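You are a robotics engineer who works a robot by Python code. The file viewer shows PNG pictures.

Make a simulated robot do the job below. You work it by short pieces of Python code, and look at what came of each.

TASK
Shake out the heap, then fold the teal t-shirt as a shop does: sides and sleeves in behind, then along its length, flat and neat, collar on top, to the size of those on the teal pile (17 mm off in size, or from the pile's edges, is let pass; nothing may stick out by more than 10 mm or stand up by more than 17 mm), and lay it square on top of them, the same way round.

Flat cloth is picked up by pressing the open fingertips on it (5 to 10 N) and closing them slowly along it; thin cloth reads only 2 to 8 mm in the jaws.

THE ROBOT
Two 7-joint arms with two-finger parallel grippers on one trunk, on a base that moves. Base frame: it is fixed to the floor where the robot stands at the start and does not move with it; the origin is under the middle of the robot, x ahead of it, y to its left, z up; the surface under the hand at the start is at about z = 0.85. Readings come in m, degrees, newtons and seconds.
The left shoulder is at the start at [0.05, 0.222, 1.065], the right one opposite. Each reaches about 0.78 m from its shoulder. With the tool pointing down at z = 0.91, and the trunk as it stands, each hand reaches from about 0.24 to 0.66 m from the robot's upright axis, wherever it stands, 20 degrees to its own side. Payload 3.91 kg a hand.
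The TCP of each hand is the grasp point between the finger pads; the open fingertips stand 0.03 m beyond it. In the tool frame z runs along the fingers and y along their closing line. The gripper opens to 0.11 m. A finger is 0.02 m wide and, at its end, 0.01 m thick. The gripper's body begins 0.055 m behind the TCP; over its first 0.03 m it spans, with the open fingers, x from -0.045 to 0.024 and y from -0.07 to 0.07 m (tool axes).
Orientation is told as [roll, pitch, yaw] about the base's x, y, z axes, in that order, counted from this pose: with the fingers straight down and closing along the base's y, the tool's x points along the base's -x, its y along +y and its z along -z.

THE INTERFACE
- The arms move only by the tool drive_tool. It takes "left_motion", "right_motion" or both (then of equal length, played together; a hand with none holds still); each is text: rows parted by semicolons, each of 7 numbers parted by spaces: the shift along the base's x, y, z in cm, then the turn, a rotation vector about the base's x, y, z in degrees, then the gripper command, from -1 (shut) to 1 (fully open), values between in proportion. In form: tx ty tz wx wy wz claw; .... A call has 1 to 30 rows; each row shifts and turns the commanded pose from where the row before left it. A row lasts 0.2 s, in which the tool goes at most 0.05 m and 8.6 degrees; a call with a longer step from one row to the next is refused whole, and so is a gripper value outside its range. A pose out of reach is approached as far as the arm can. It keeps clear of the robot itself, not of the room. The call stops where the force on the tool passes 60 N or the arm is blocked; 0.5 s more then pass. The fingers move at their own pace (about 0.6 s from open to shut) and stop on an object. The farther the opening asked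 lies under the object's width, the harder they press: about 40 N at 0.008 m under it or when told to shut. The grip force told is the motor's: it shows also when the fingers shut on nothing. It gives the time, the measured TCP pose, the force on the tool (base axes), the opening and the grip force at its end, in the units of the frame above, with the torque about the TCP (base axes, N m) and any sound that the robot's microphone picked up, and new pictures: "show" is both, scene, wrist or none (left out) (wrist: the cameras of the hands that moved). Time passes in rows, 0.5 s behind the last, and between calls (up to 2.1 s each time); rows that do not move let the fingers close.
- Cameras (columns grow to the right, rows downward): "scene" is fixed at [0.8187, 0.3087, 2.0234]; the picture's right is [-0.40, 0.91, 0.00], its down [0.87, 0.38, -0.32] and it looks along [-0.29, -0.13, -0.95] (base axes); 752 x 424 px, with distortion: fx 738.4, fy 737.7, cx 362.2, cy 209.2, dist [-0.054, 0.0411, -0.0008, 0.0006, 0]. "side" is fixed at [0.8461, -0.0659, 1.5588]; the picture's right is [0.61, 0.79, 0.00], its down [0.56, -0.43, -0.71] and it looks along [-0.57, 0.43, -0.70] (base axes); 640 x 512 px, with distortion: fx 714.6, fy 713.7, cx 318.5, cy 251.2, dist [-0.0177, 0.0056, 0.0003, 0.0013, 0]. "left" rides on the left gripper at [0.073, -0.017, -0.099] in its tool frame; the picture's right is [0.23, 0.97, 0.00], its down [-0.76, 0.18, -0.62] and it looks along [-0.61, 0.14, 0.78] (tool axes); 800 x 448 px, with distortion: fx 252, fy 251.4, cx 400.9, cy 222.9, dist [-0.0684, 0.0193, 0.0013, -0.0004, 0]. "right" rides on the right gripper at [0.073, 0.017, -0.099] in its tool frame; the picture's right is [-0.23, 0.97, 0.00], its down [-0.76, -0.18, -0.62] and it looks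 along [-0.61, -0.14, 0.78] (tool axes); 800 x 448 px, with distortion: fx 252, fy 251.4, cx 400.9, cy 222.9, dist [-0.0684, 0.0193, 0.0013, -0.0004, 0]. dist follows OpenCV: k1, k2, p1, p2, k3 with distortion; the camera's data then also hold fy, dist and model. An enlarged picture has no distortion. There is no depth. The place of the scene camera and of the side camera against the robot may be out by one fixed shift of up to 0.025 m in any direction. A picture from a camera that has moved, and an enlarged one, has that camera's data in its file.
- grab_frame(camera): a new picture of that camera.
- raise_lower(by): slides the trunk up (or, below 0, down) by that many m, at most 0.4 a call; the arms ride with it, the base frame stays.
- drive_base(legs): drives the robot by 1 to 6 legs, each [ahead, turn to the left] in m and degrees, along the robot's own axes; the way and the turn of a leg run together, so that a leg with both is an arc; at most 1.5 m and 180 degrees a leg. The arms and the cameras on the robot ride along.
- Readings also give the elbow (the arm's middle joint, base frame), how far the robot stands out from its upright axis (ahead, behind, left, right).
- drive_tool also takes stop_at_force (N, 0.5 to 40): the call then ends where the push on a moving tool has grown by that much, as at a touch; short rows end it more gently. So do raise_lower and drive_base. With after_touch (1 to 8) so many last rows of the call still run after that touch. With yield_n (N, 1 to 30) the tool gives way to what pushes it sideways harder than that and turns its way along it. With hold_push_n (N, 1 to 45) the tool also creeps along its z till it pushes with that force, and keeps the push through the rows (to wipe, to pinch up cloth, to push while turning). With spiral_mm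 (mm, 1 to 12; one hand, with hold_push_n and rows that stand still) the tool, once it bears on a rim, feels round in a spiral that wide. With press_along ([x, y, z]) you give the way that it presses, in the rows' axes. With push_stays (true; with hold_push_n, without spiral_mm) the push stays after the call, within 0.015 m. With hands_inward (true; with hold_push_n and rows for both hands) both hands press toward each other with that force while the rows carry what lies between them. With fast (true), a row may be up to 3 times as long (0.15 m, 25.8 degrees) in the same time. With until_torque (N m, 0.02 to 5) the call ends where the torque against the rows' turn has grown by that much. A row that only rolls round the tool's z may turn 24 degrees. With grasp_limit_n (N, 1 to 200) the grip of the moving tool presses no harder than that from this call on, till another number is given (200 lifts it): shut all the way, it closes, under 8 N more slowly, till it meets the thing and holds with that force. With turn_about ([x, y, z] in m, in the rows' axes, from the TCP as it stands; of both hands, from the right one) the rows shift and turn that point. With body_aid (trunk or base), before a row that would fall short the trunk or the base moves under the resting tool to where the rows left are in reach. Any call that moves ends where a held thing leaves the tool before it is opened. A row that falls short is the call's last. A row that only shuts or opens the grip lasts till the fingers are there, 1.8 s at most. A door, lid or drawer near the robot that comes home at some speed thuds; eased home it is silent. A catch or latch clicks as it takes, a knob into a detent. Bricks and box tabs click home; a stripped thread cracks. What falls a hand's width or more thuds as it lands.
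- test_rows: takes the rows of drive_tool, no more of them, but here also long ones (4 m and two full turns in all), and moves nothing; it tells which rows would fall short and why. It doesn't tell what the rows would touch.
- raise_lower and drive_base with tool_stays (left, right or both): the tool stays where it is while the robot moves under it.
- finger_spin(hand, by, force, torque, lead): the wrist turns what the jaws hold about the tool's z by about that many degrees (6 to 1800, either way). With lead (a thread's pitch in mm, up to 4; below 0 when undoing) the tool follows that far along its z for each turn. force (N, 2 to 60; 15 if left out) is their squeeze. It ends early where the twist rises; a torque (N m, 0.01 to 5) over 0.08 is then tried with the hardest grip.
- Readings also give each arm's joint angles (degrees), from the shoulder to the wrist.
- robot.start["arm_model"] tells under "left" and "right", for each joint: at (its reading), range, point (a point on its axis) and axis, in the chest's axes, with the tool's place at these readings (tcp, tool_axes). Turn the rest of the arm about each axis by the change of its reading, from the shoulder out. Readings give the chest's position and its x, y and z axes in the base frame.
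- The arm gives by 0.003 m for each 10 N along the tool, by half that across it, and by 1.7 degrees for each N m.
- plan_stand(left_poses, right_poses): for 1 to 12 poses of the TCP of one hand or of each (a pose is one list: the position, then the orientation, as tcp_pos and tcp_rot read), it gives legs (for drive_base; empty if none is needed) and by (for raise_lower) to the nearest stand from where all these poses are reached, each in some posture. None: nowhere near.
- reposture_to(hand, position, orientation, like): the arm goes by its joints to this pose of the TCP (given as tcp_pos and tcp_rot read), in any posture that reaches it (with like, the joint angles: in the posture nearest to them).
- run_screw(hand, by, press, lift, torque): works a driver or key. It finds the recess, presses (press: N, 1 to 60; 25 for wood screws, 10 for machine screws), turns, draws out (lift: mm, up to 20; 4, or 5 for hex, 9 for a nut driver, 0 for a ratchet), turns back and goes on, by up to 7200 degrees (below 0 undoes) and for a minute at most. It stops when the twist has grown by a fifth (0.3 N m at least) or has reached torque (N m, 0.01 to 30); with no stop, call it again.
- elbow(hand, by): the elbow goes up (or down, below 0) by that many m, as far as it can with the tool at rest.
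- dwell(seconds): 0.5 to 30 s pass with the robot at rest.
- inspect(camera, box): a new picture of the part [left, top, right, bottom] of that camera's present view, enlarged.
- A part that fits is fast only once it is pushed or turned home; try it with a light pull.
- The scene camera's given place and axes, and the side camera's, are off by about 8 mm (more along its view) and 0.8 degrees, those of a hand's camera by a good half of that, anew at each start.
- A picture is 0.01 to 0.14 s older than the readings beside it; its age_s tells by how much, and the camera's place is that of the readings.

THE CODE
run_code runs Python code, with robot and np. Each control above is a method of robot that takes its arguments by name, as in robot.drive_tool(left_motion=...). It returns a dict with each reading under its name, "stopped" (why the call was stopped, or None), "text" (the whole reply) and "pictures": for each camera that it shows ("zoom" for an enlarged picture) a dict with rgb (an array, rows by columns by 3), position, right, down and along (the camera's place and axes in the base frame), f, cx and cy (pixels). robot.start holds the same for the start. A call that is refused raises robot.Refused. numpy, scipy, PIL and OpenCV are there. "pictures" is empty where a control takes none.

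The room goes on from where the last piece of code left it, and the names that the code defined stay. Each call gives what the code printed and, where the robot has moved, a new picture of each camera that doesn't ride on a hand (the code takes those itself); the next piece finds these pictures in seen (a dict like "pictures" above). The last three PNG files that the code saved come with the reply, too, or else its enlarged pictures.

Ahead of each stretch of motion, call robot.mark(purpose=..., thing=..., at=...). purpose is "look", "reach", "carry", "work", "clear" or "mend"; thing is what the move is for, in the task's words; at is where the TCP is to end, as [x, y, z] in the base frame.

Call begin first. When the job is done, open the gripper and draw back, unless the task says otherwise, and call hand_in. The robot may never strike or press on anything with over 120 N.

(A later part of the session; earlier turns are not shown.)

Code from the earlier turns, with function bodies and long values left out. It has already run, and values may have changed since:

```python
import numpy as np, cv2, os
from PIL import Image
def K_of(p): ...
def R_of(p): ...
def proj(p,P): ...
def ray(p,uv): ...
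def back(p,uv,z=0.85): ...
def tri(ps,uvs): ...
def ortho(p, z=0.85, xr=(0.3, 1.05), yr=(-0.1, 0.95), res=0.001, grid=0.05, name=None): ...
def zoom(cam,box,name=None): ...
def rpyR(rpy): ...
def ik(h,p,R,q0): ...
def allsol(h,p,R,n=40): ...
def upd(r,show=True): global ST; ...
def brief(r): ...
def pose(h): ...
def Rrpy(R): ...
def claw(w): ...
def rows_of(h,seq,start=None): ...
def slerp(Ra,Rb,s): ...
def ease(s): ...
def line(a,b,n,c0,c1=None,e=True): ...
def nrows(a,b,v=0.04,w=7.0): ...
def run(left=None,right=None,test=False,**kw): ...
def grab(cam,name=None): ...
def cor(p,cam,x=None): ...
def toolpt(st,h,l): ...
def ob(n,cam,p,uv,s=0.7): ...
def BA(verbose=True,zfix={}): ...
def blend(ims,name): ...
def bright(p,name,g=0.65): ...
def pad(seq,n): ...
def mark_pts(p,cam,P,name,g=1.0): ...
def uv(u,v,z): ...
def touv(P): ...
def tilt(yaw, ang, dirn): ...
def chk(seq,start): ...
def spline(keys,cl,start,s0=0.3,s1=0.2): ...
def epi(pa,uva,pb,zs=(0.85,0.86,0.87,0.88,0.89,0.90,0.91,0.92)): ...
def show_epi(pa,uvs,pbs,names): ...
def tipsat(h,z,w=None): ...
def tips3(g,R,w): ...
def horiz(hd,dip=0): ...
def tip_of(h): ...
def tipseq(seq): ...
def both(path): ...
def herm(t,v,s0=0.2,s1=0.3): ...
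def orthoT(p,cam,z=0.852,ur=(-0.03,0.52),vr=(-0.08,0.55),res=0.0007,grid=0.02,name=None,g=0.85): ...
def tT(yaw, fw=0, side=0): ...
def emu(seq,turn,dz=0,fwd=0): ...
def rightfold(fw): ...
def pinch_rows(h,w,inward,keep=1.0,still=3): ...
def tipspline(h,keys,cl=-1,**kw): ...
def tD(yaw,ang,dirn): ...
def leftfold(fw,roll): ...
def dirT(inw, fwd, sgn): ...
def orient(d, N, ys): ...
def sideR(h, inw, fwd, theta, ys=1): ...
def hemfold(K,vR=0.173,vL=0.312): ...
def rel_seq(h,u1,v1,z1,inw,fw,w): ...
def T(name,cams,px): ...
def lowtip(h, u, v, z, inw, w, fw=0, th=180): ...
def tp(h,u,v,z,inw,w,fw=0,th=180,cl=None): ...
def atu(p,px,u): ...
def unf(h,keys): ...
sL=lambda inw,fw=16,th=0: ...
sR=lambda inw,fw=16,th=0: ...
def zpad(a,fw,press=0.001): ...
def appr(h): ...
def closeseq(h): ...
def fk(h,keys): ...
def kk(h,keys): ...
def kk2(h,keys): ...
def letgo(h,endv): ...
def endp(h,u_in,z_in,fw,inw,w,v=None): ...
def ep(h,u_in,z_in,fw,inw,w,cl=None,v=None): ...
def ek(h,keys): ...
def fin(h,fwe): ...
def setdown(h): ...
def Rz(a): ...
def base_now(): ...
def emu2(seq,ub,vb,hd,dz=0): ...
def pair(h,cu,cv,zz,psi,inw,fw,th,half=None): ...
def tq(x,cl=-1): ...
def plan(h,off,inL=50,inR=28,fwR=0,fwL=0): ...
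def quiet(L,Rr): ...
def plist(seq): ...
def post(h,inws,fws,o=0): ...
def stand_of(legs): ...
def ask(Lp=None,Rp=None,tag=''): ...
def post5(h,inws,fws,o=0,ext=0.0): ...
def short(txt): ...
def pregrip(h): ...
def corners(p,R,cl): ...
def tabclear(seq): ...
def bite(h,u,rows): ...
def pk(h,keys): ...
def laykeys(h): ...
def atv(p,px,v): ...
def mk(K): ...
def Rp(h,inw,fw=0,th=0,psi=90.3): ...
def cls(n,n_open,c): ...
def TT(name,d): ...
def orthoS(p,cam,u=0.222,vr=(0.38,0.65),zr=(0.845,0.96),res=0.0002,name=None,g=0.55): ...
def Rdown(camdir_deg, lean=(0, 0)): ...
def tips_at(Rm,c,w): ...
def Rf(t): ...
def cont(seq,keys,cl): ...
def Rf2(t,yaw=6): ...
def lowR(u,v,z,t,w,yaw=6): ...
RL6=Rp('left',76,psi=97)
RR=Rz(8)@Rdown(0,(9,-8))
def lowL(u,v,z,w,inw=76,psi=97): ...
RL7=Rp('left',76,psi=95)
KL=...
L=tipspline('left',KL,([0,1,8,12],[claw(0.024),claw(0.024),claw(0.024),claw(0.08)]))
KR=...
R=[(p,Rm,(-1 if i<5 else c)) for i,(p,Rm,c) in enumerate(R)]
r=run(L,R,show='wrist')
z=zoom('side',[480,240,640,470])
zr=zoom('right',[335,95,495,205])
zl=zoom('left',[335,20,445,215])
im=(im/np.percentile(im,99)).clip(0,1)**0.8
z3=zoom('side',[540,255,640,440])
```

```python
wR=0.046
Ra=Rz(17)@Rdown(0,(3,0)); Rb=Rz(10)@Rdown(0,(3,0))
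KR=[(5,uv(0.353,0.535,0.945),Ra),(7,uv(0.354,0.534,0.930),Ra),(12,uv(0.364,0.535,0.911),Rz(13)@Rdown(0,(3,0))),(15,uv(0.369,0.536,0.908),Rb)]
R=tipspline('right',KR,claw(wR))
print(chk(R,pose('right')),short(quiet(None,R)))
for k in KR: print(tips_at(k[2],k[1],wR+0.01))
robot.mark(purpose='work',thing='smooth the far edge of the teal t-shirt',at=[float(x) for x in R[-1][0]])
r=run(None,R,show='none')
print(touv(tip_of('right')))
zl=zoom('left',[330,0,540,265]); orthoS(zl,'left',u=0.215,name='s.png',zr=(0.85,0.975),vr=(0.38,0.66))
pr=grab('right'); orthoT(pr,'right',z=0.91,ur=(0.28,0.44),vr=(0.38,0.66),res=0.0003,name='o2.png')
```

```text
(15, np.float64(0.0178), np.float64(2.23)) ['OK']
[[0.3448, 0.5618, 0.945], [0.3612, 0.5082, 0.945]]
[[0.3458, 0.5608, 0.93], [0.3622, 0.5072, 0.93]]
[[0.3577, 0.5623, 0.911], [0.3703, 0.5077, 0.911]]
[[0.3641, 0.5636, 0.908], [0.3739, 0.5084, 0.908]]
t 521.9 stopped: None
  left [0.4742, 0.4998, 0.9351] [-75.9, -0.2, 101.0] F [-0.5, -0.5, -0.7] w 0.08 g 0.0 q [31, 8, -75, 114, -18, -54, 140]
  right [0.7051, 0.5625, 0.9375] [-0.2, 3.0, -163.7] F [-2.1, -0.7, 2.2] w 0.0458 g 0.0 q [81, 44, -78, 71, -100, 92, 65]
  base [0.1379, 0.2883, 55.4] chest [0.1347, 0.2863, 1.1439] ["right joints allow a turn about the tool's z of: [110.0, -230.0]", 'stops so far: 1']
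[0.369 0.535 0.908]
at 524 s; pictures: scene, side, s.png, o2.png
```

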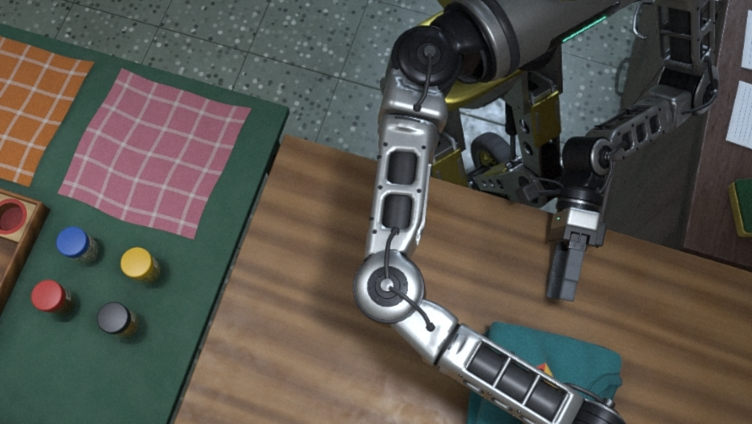

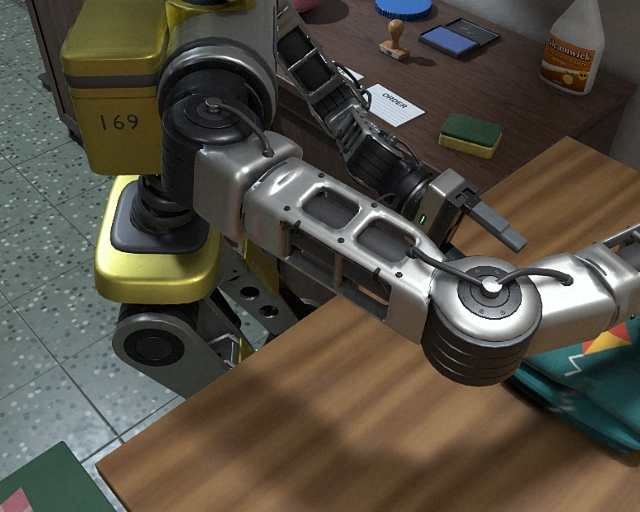

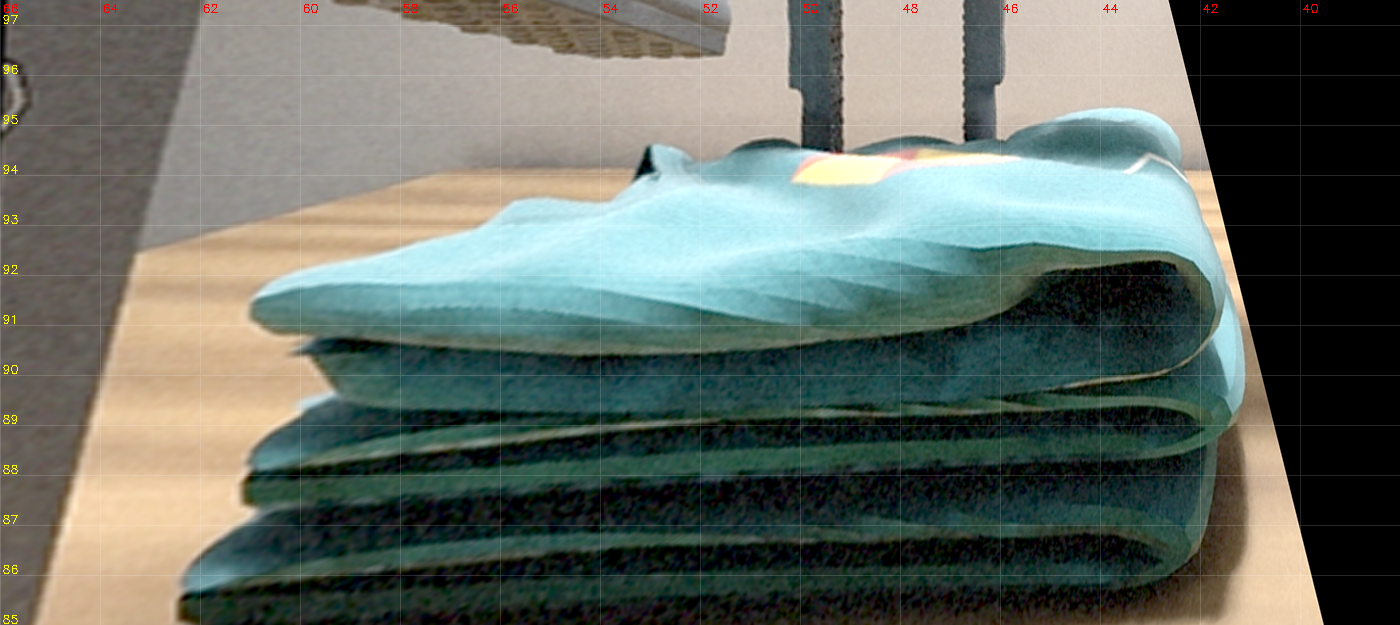

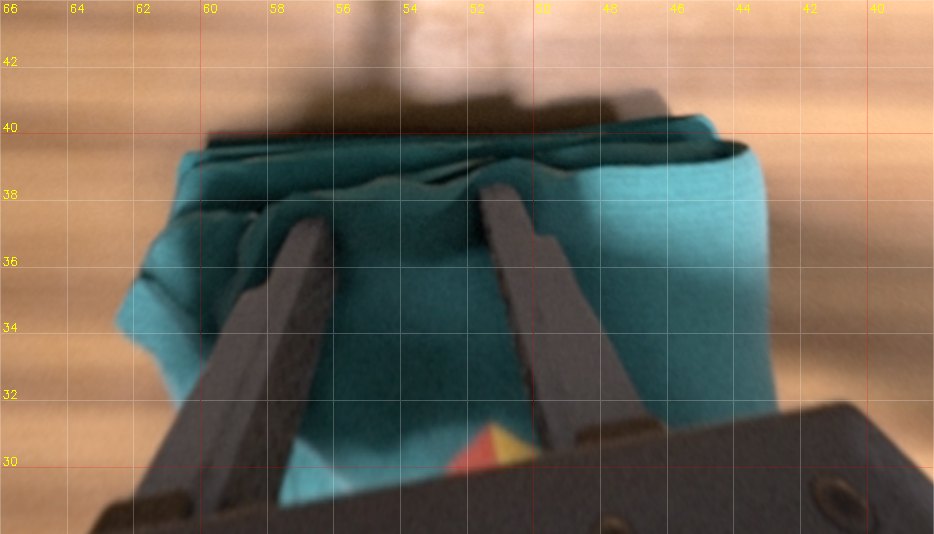

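```python
KR=[(2,uv(0.370,0.536,0.903),Rb),(3,uv(0.370,0.536,0.903),Rb),(7,uv(0.371,0.535,0.94),Rb),(12,uv(0.365,0.515,0.99),Rz(7)@Rdown(0,(3,0)))]
R=tipspline('right',KR,claw(wR))
r=run(None,R,show='none')
print(touv(tip_of('right')))
zl=zoom('left',[330,0,540,265]); orthoS(zl,'left',u=0.215,name='s.png',zr=(0.85,0.975),vr=(0.38,0.66))
zr=zoom('right',[250,40,620,270]); orthoT(zr,'right',z=0.912,ur=(0.18,0.44),vr=(0.38,0.66),res=0.0003,name='o2.png')
```

```text
t 526.3 stopped: None
  left [0.4743, 0.4999, 0.9351] [-75.9, -0.2, 101.0] F [-0.9, 0.1, -0.9] w 0.08 g 0.0 q [31, 8, -75, 114, -18, -54, 140]
  right [0.7042, 0.542, 1.0199] [0.0, 3.2, -167.0] F [-0.5, 1.5, -0.1] w 0.0458 g 0.1 q [89, 47, -76, 75, -97, 102, 69]
  base [0.1379, 0.2883, 55.4] chest [0.1348, 0.2863, 1.1439] ["right joints allow a turn about the tool's z of: [100.0, -240.0]", 'stops so far: 1']
[0.366 0.515 0.99 ]
at 526 s; pictures: scene, side, s.png, o2.png
```

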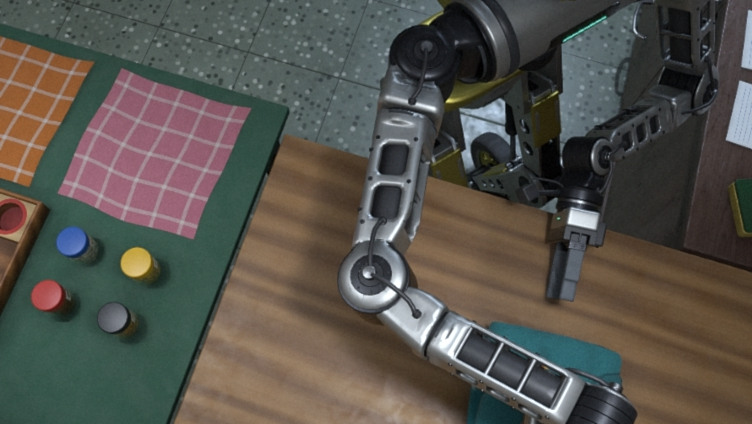

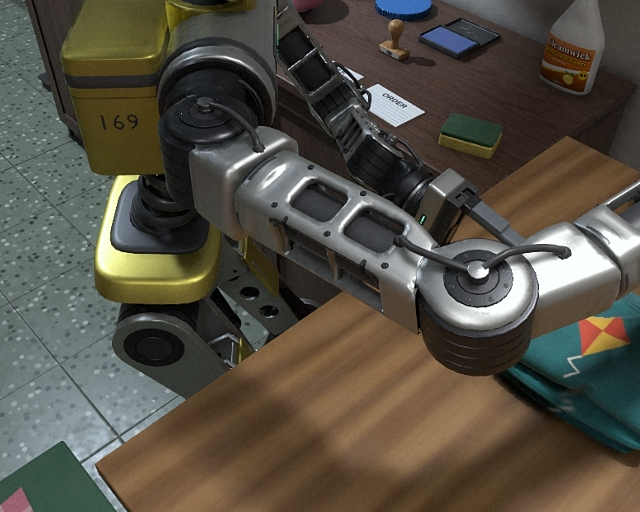

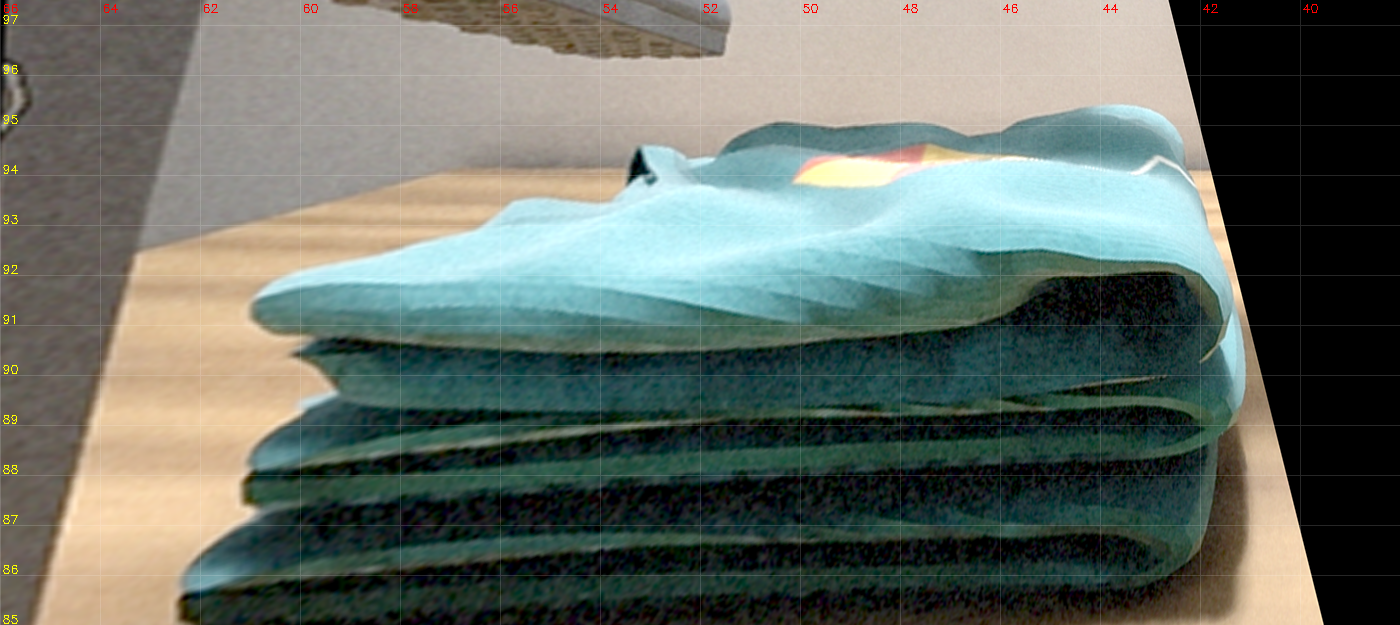

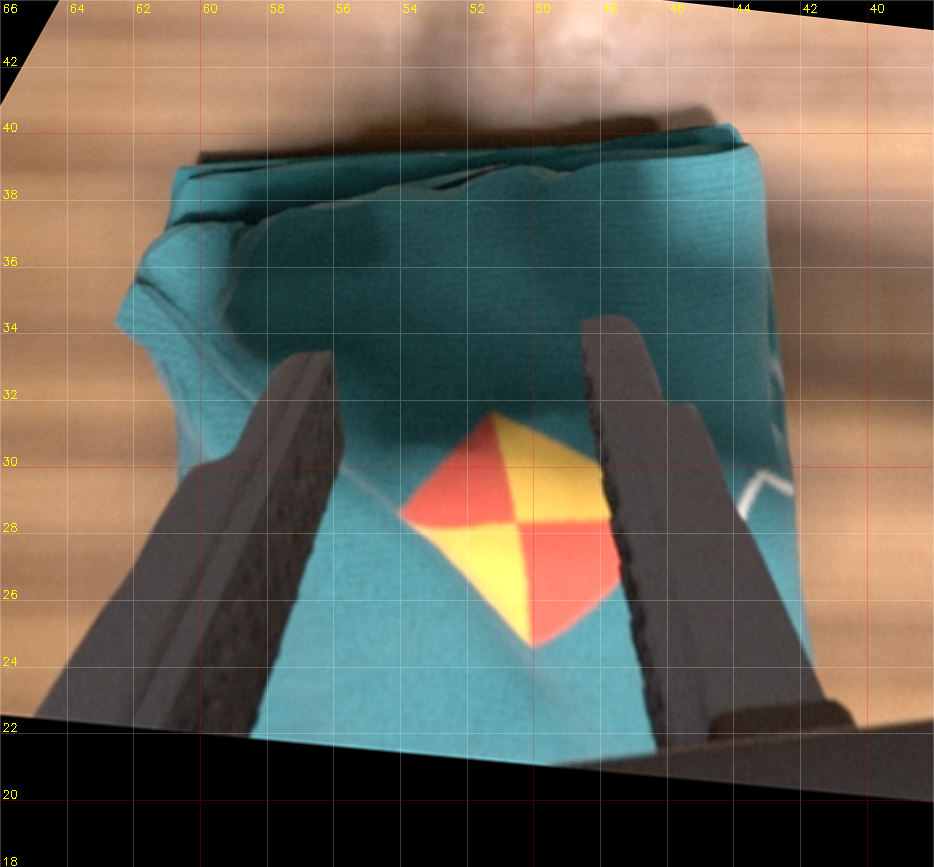

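```python
wR=0.05
Rq=Rz(6.5)@Rdown(-90,(2,0))
KR=[(11,uv(0.349,0.448,0.945),Rq),(16,uv(0.349,0.444,0.903),Rq),(17,uv(0.349,0.444,0.903),Rq),(21,uv(0.345,0.444,0.945),Rq)]
R=tipspline('right',KR,claw(wR))
R2=cont(R,[(4,uv(0.272,0.437,0.947),Rq),(5,uv(0.269,0.437,0.94),Rq),(10,uv(0.269,0.433,0.903),Rq),(11,uv(0.269,0.433,0.903),Rq),(15,uv(0.27,0.434,0.945),Rq),(22,uv(0.31,0.45,1.04),Rq)],claw(wR))
print(chk(R,pose('right')),short(quiet(None,R)),short(quiet(None,R[::2]+R2[::2])))
print([round(float(touv(p+Rm@np.array([0,0,0.03]))[2]),3) for p,Rm,c in R+R2])
robot.mark(purpose='work',thing='press the fold of the teal t-shirt flat',at=[float(x) for x in R[15][0]])
r=run(None,R,show='none')
print(touv(tip_of('right')))
zl=zoom('left',[330,0,540,265]); orthoS(zl,'left',u=0.215,name='s.png',zr=(0.85,0.975),vr=(0.38,0.66))
```

```text
(21, np.float64(0.0144), np.float64(8.23)) ['OK'] ['right hand: row 14, 15, 16, 17, 18 (row 14: joint 3, 7 at its end; short by 0.006 m and 0.0 deg']
[0.988, 0.986, 0.983, 0.98, 0.976, 0.971, 0.967, 0.962, 0.956, 0.951, 0.945, 0.937, 0.926, 0.915, 0.906, 0.903, 0.903, 0.909, 0.923, 0.937, 0.945, 0.945, 0.946, 0.947, 0.947, 0.94, 0.932, 0.922, 0.913, 0.906, 0.903, 0.903, 0.907, 0.918, 0.932, 0.945, 0.959, 0.975, 0.992, 1.009, 1.023, 1.034, 1.04]
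t 531.0 stopped: None
  left [0.4743, 0.4999, 0.9351] [-75.9, -0.2, 101.0] F [-1.1, -0.3, -1.4] w 0.08 g 0.0 q [31, 8, -75, 114, -18, -54, 140]
  right [0.6911, 0.4696, 0.9748] [-2.0, 0.0, 102.4] F [-1.3, 0.6, -0.1] w 0.0498 g 0.1 q [80, 62, -73, 93, -96, 98, 163]
  base [0.1379, 0.2883, 55.4] chest [0.1348, 0.2864, 1.1437] ["right joints allow a turn about the tool's z of: [10.0, -330.0]", 'stops so far: 1']
[0.344 0.444 0.945]
at 531 s; pictures: scene, side, s.png
```

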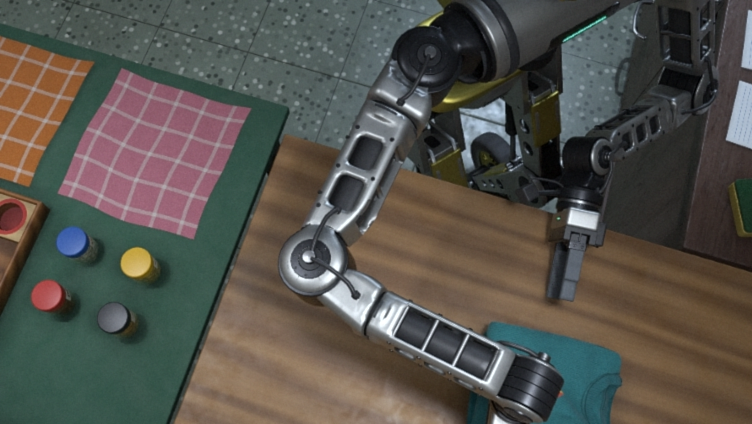

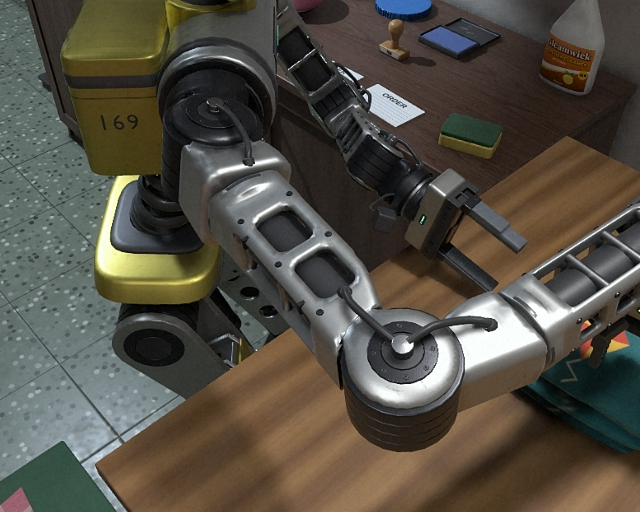

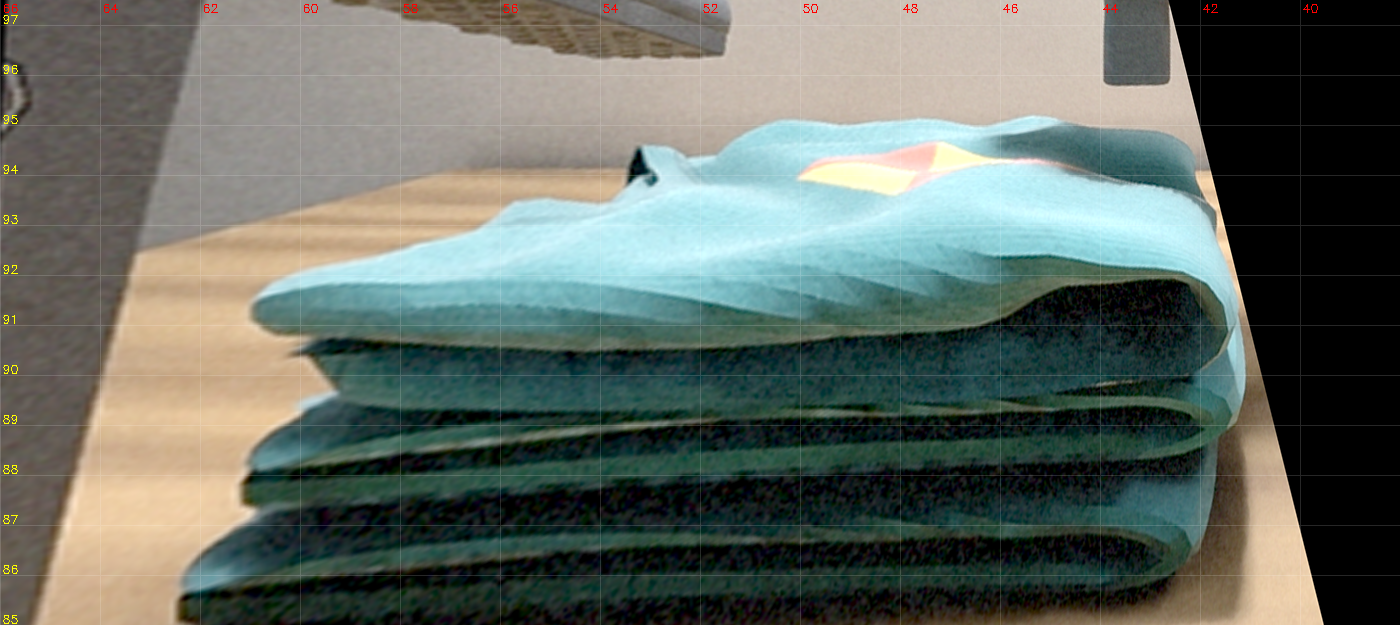

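```python
for yaw,lean in ((12,(2,0)),(16,(2,0)),(12,(2,8)),(12,(2,-8)),(9,(-5,0)),(9,(2,-10)),(20,(2,0))):
    Rq2=Rz(yaw)@Rdown(-90,lean)
    KR=[(4,uv(0.272,0.437,0.947),Rq2),(5,uv(0.269,0.437,0.94),Rq2),(10,uv(0.269,0.433,0.903),Rq2),(11,uv(0.269,0.433,0.903),Rq2),(15,uv(0.27,0.434,0.945),Rq2),(22,uv(0.31,0.45,1.04),Rq2)]
    R=tipspline('right',KR,claw(wR))
    print(yaw,lean,short(quiet(None,R)))
```

```text
12 (2, 0) ['OK']
16 (2, 0) ['OK']
12 (2, 8) ['OK']
12 (2, -8) ['OK']
9 (-5, 0) ['OK']
9 (2, -10) ['right hand: row 9 (row 9: joint 3, 7 at its end; short by 0.008 m and 1.0 degrees; another post']
20 (2, 0) ['OK']
at 531 s; pictures: scene, side
```

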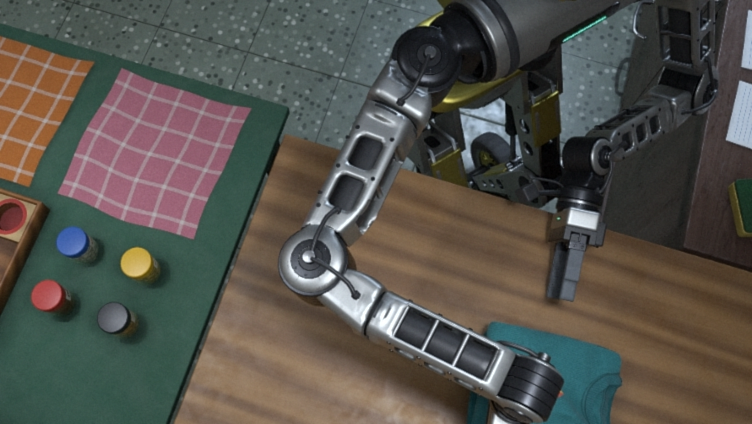

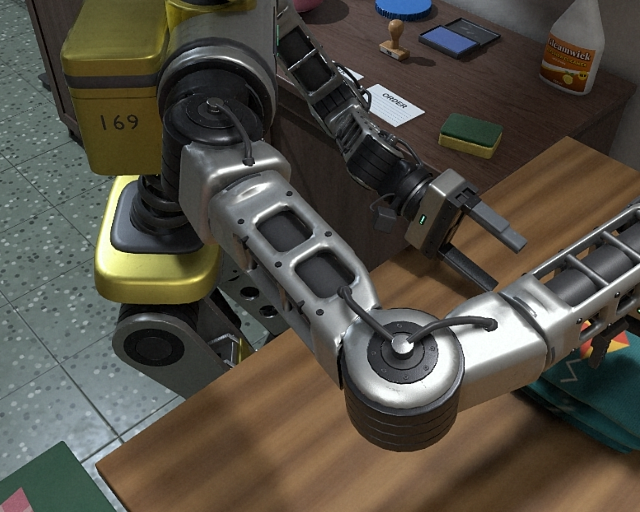

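```python
Rq2=Rz(13)@Rdown(-90,(0,3))
KR=[(4,uv(0.272,0.438,0.947),Rq2),(5,uv(0.268,0.438,0.94),Rq2),(10,uv(0.267,0.435,0.903),Rq2),(11,uv(0.267,0.435,0.903),Rq2),(15,uv(0.268,0.436,0.945),Rq2),(22,uv(0.295,0.475,1.05),Rq2)]
R=tipspline('right',KR,([0,15,18],[claw(wR),claw(wR),1]))
print(chk(R,pose('right')),short(quiet(None,R)))
robot.mark(purpose='work',thing='press the fold of the teal t-shirt flat',at=[float(x) for x in R[10][0]])
r=run(None,R,show='wrist')
print(touv(tip_of('right')))
zl=zoom('left',[330,0,540,265]); orthoS(zl,'left',u=0.215,name='s.png',zr=(0.85,0.975),vr=(0.38,0.66))
zr=zoom('right',[250,0,580,240]); orthoT(zr,'right',z=0.912,ur=(0.17,0.43),vr=(0.38,0.66),res=0.0003,name='o2.png'); bright(zr,'zr.png',0.8)
print(touv(cor(zr,'right')['position']))
```

```text
(22, np.float64(0.0226), np.float64(1.89)) ['OK']
t 535.8 stopped: None
  left [0.4742, 0.4999, 0.9349] [-75.9, -0.2, 101.0] F [-1.6, -1.8, 0.1] w 0.08 g 0.2 q [31, 8, -75, 114, -18, -54, 140]
  right [0.6407, 0.4942, 1.0793] [0.1, -3.2, 108.9] F [-2.5, -1.8, -0.3] w 0.1097 g 0.1 q [98, 57, -78, 94, -83, 106, 165]
  base [0.1379, 0.2883, 55.4] chest [0.1348, 0.2864, 1.1428] ["right joints allow a turn about the tool's z of: [0.0, -330.0]", 'stops so far: 1']
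[0.295 0.475 1.049]
[0.299 0.39  1.175]
at 536 s; pictures: scene, side, s.png, o2.png, zr.png
```

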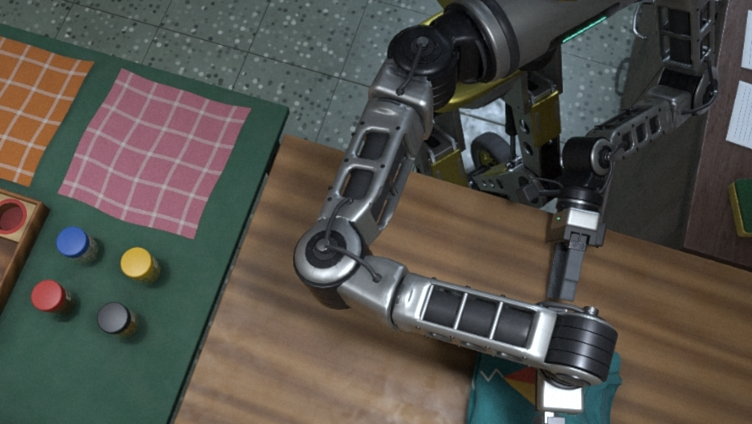

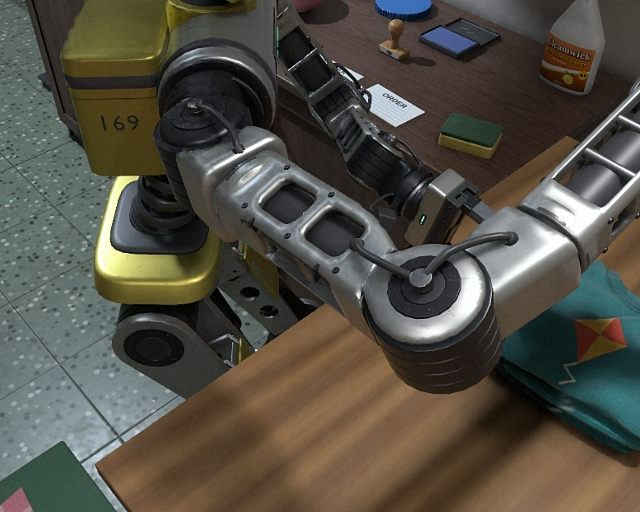

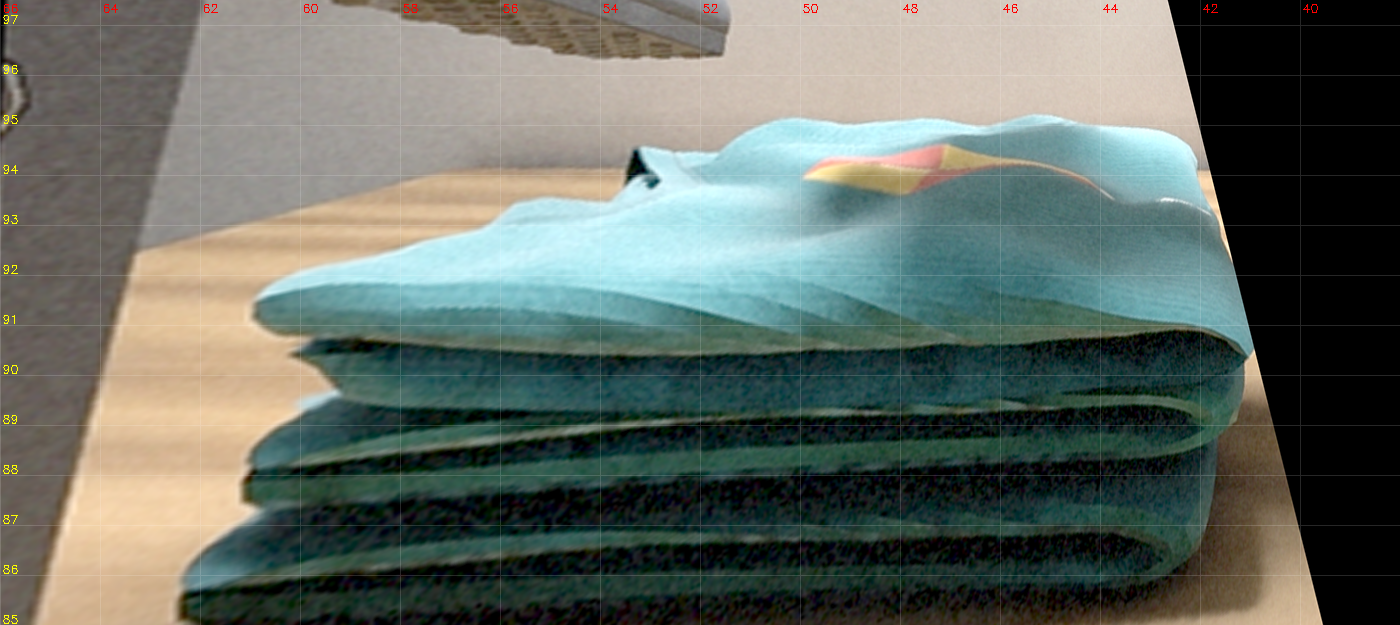

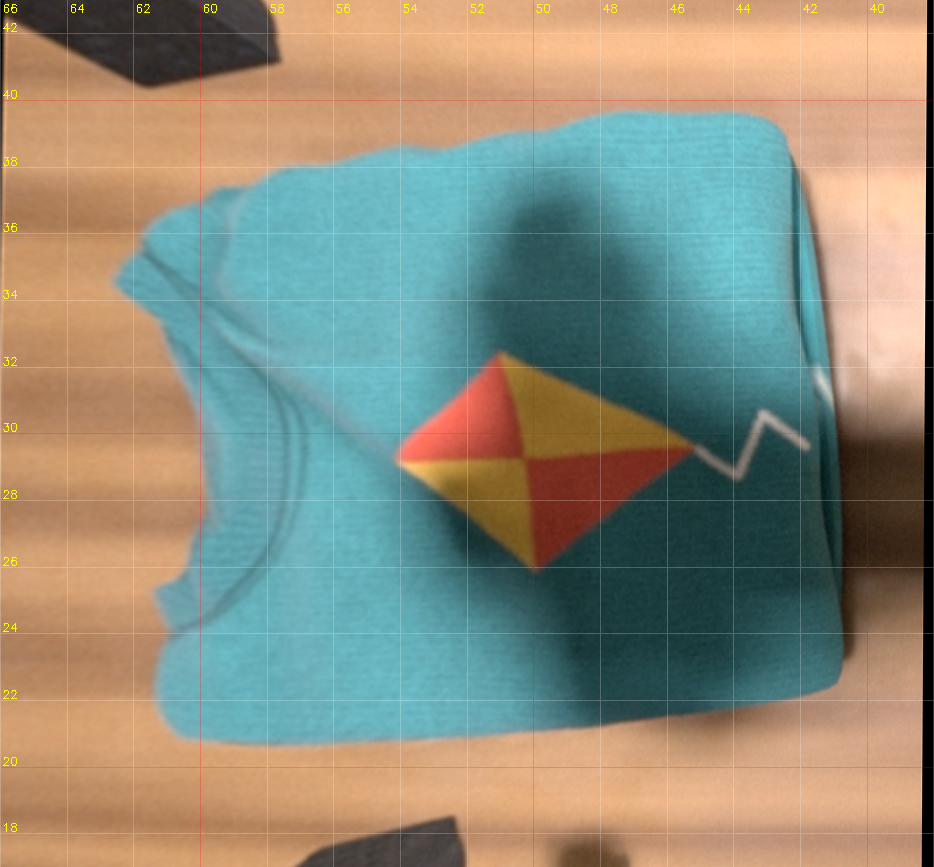

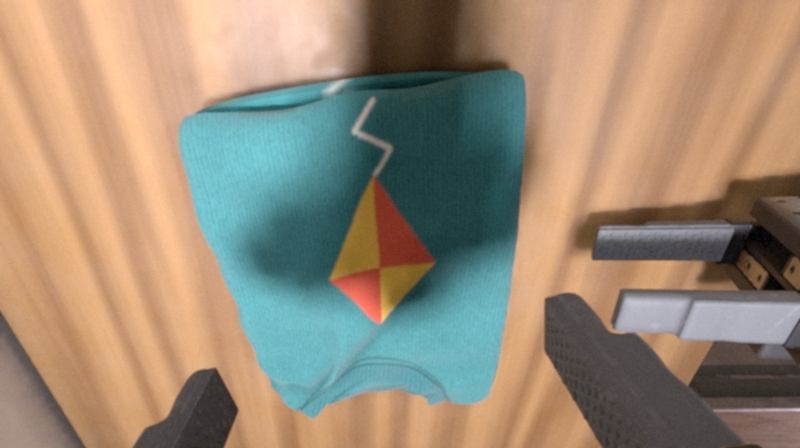

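```python
z2=zoom('scene',[560,335,660,424]); bright(z2,'z2.png',0.8)
zr2=zoom('right',[330,160,490,240]); bright(zr2,'zr2.png',0.8)
z3=zoom('side',[560,250,640,350]); bright(z3,'z3.png',0.7)
```

```text
at 536 s; pictures: z2.png, zr2.png, z3.png
```

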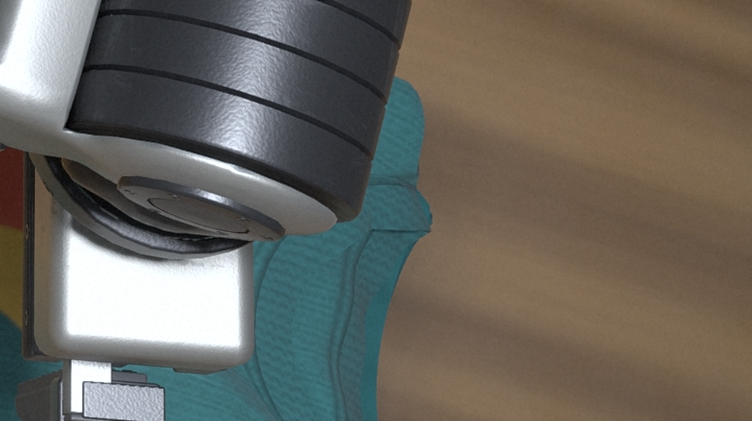

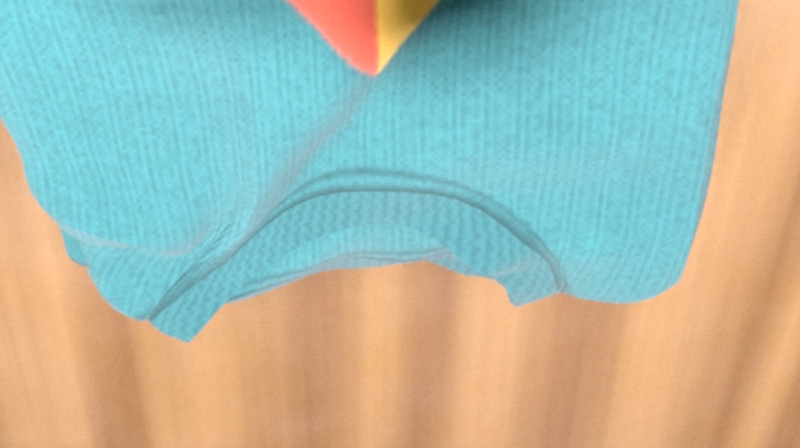

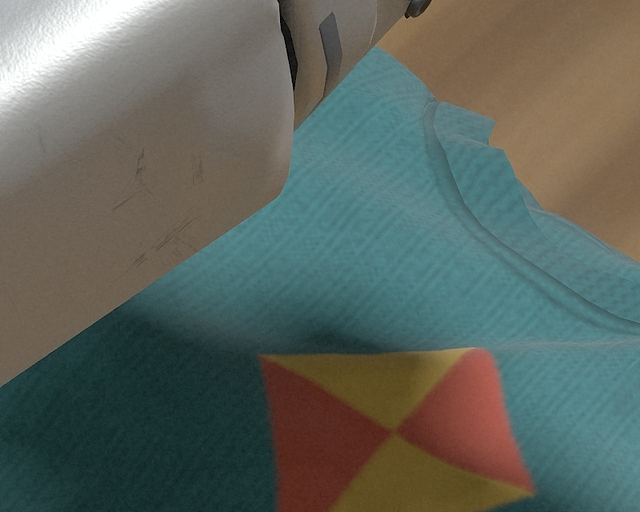

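```python
Z={'right':zr2,'side':z3,'scene':z2}
X1=TT('near neck',{'scene':(431,232),'right':(513,305),'side':(495,122)})
X2=TT('near seam end',{'scene':(417,185),'right':(565,291),'side':(436,100)})
X3=TT('kite top',{'right':(376,74),'side':(486,348)})
a=np.radians(6.0)
def st(P):
    P=np.ravel(P); du,dv=P[0]-0.315,P[1]-0.413
    return round(dv*np.cos(a)-du*np.sin(a),4),round(du*np.cos(a)+dv*np.sin(a),4)
print(st(touv(X1)),st(touv(X2)))
z2c=cor(z2,'scene')
for nm,px,zz in (('back collar',(362,385),0.897),('pile back collar',(378,385),0.885),('near shoulder',(424,125),0.91)):
    P=touv(back(z2c,px,zz)); print(nm,np.round(P,4),st(P))
zrc=cor(zr,'right')
for nm,px,zz in (('fold near corner',(522,74),0.903),('fold',(440,78),0.903),('fold',(375,90),0.903),('fold',(300,103),0.903),('fold far corner',(186,117),0.905),('pile apex',(340,79),0.876),('far side',(180,140),0.91),('far side',(222,275),0.915),('far side',(272,385),0.912),('far shoulder',(292,407),0.91),('far neck',(314,417),0.915),('near side',(525,110),0.905),('near side',(515,250),0.91),('near side',(497,365),0.91),('near shoulder',(470,403),0.91)):
    P=touv(back(zrc,px,zz)); print(nm,np.round(P,4),st(P))
# pile, earlier readings moved with it
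for nm,P in (('p2 near',(0.2269,0.4165)),('p2 far',(0.3967,0.4375)),('p2 mid',(0.324,0.413)),('near sh',(0.2009,0.6009)),('far sh',(0.3804,0.6246))): print(nm,st(P))
```

```text
near neck [0.2511, 0.6205, 0.9037] res mm [np.float64(0.1), np.float64(0.9), np.float64(0.8)]
near seam end [0.2382, 0.6123, 0.9075] res mm [np.float64(0.5), np.float64(0.6), np.float64(0.8)]
kite top [0.2917, 0.5372, 0.9192] res mm [np.float64(0.0), np.float64(0.0)]
(np.float64(0.213), np.float64(-0.0419)) (np.float64(0.2063), np.float64(-0.0555))
back collar [[0.303 0.611 0.897]] (np.float64(0.1981), np.float64(0.0084))
pile back collar [[0.299 0.619 0.885]] (np.float64(0.2068), np.float64(0.006))
near shoulder [[0.22 0.61 0.91]] (np.float64(0.2058), np.float64(-0.0737))
fold near corner [[0.223 0.409 0.903]] (np.float64(0.0062), np.float64(-0.092))
fold [[0.263 0.411 0.903]] (np.float64(0.0033), np.float64(-0.052))
fold [[0.295 0.415 0.903]] (np.float64(0.0044), np.float64(-0.0197))
fold [[0.333 0.42  0.903]] (np.float64(0.0054), np.float64(0.0185))
fold far corner [[0.391 0.425 0.905]] (np.float64(0.0045), np.float64(0.0772))
pile apex [[0.313 0.413 0.876]] (np.float64(0.0001), np.float64(-0.0016))
far side [[0.396 0.435 0.91 ]] (np.float64(0.0131), np.float64(0.0823))
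far side [[0.389 0.505 0.915]] (np.float64(0.0837), np.float64(0.0834))
far side [[0.373 0.593 0.912]] (np.float64(0.1725), np.float64(0.0764))
far shoulder [[0.361 0.616 0.91 ]] (np.float64(0.1973), np.float64(0.0673))
far neck [[0.344 0.623 0.915]] (np.float64(0.2054), np.float64(0.0508))
near side [[0.219 0.424 0.905]] (np.float64(0.0209), np.float64(-0.0946))
near side [[0.21  0.493 0.91 ]] (np.float64(0.0909), np.float64(-0.0955))
near side [[0.206 0.578 0.91 ]] (np.float64(0.1755), np.float64(-0.0912))
near shoulder [[0.221 0.614 0.91 ]] (np.float64(0.2099), np.float64(-0.0727))
p2 near (np.float64(0.0127), np.float64(-0.0873))
p2 far (np.float64(0.0158), np.float64(0.0838))
p2 mid (np.float64(-0.0009), np.float64(0.009))
near sh (np.float64(0.1988), np.float64(-0.0938))
far sh (np.float64(0.2036), np.float64(0.0872))
at 536 s; pictures: none, as the robot has not moved
```

```python
wR=0.042
def pats(pts,Rm,first=7,zp=0.901,zu=0.938):
    K=[]; n=0
    for i,(u_,v_) in enumerate(pts):
        n+= first if i==0 else 3
        K.append((n,uv(u_,v_,zu),Rm)); n+=4; K.append((n,uv(u_,v_,zp),Rm)); n+=1; K.append((n,uv(u_,v_,zp),Rm)); n+=3; K.append((n,uv(u_,v_,zu),Rm))
    return K
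Rq3=Rz(13)@Rdown(-90,(0,2))
R=tipspline('right',pats([(0.281,0.490),(0.341,0.479)],Rq3),claw(wR))
print(chk(R,pose('right')),short(quiet(None,R)))
robot.mark(purpose='work',thing='pat the teal t-shirt flat',at=[float(x) for x in R[10][0]])
r=run(None,R,show='none',grasp_limit_n=200)
zl=zoom('left',[330,0,540,265]); orthoS(zl,'left',u=0.215,name='s.png',zr=(0.85,0.975),vr=(0.38,0.66))
```

```text
(26, np.float64(0.0294), np.float64(0.17)) ['OK']
t 541.3 stopped: None
  left [0.4743, 0.4998, 0.935] [-75.9, -0.2, 101.0] F [-1.6, -1.0, -0.6] w 0.08 g 0.1 q [31, 8, -75, 114, -18, -54, 140]
  right [0.6855, 0.5025, 0.9685] [-0.1, -1.7, 108.9] F [-0.9, -1.0, -1.4] w 0.0417 g 0.1 q [86, 57, -82, 87, -92, 93, 156]
  base [0.1379, 0.2883, 55.4] chest [0.1348, 0.2864, 1.1437] ["right joints allow a turn about the tool's z of: [10.0, -320.0]", 'stops so far: 1']
at 541 s; pictures: scene, side, s.png
```

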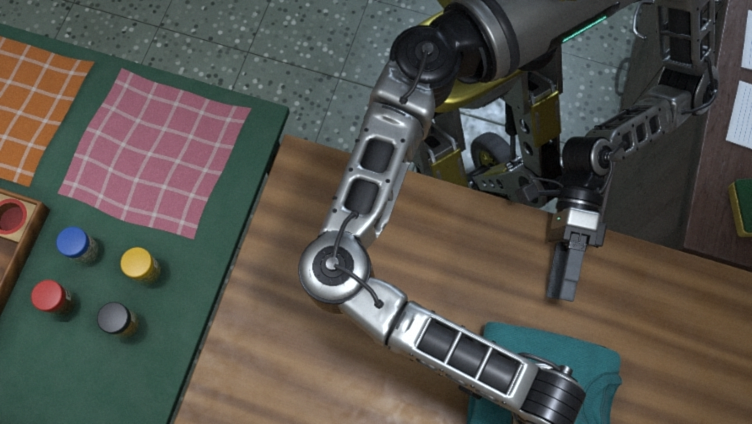

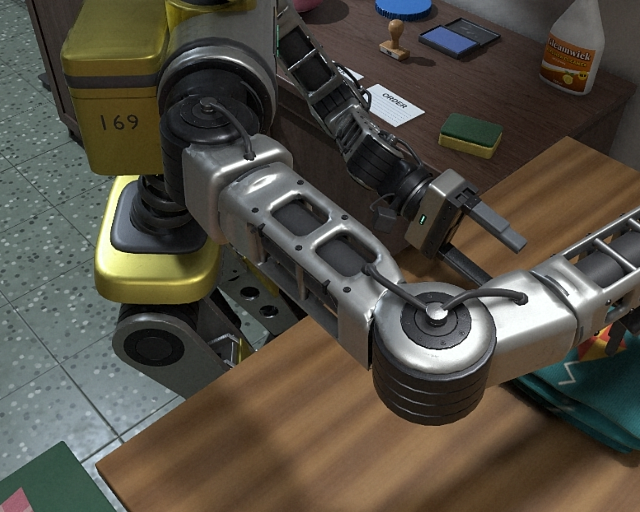

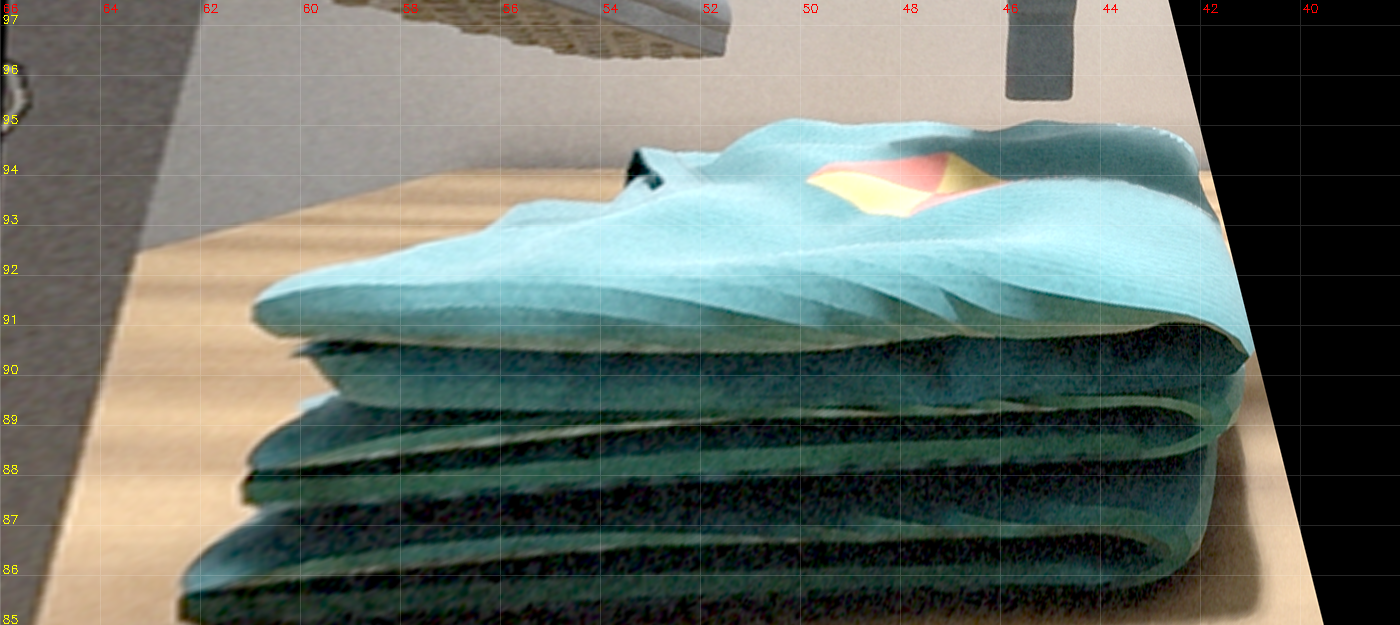

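```python
K=pats([(0.328,0.529),(0.339,0.570)],Rq3,first=4)
K.append((K[-1][0]+7,uv(0.31,0.49,1.05),Rq3))
R=tipspline('right',K,([0,23,26],[claw(wR),claw(wR),1]))
print(chk(R,pose('right')),short(quiet(None,R)))
robot.mark(purpose='work',thing='pat the teal t-shirt flat',at=[float(x) for x in R[18][0]])
r=run(None,R,show='none')
zl=zoom('left',[330,0,540,265]); orthoS(zl,'left',u=0.215,name='s.png',zr=(0.85,0.975),vr=(0.38,0.66))
zr=zoom('right',[250,0,580,240]); orthoT(zr,'right',z=0.912,ur=(0.17,0.43),vr=(0.38,0.66),res=0.0003,name='o2.png'); bright(zr,'zr.png',0.8)
print(touv(cor(zr,'right')['position']))
```

```text
(30, np.float64(0.0264), np.float64(0.08)) ['OK']
t 547.8 stopped: None
  left [0.4742, 0.5003, 0.9349] [-75.9, -0.2, 101.0] F [-0.6, -1.8, -1.0] w 0.08 g 0.0 q [31, 8, -75, 114, -18, -54, 140]
  right [0.6531, 0.511, 1.0797] [0.0, -2.2, 109.0] F [0.6, 2.7, -0.5] w 0.11 g 0.1 q [100, 53, -80, 88, -84, 106, 162]
  base [0.1379, 0.2883, 55.4] chest [0.1348, 0.2865, 1.143] ["right joints allow a turn about the tool's z of: [10.0, -330.0]", 'stops so far: 1']
[0.312 0.407 1.177]
at 548 s; pictures: scene, side, s.png, o2.png, zr.png
```

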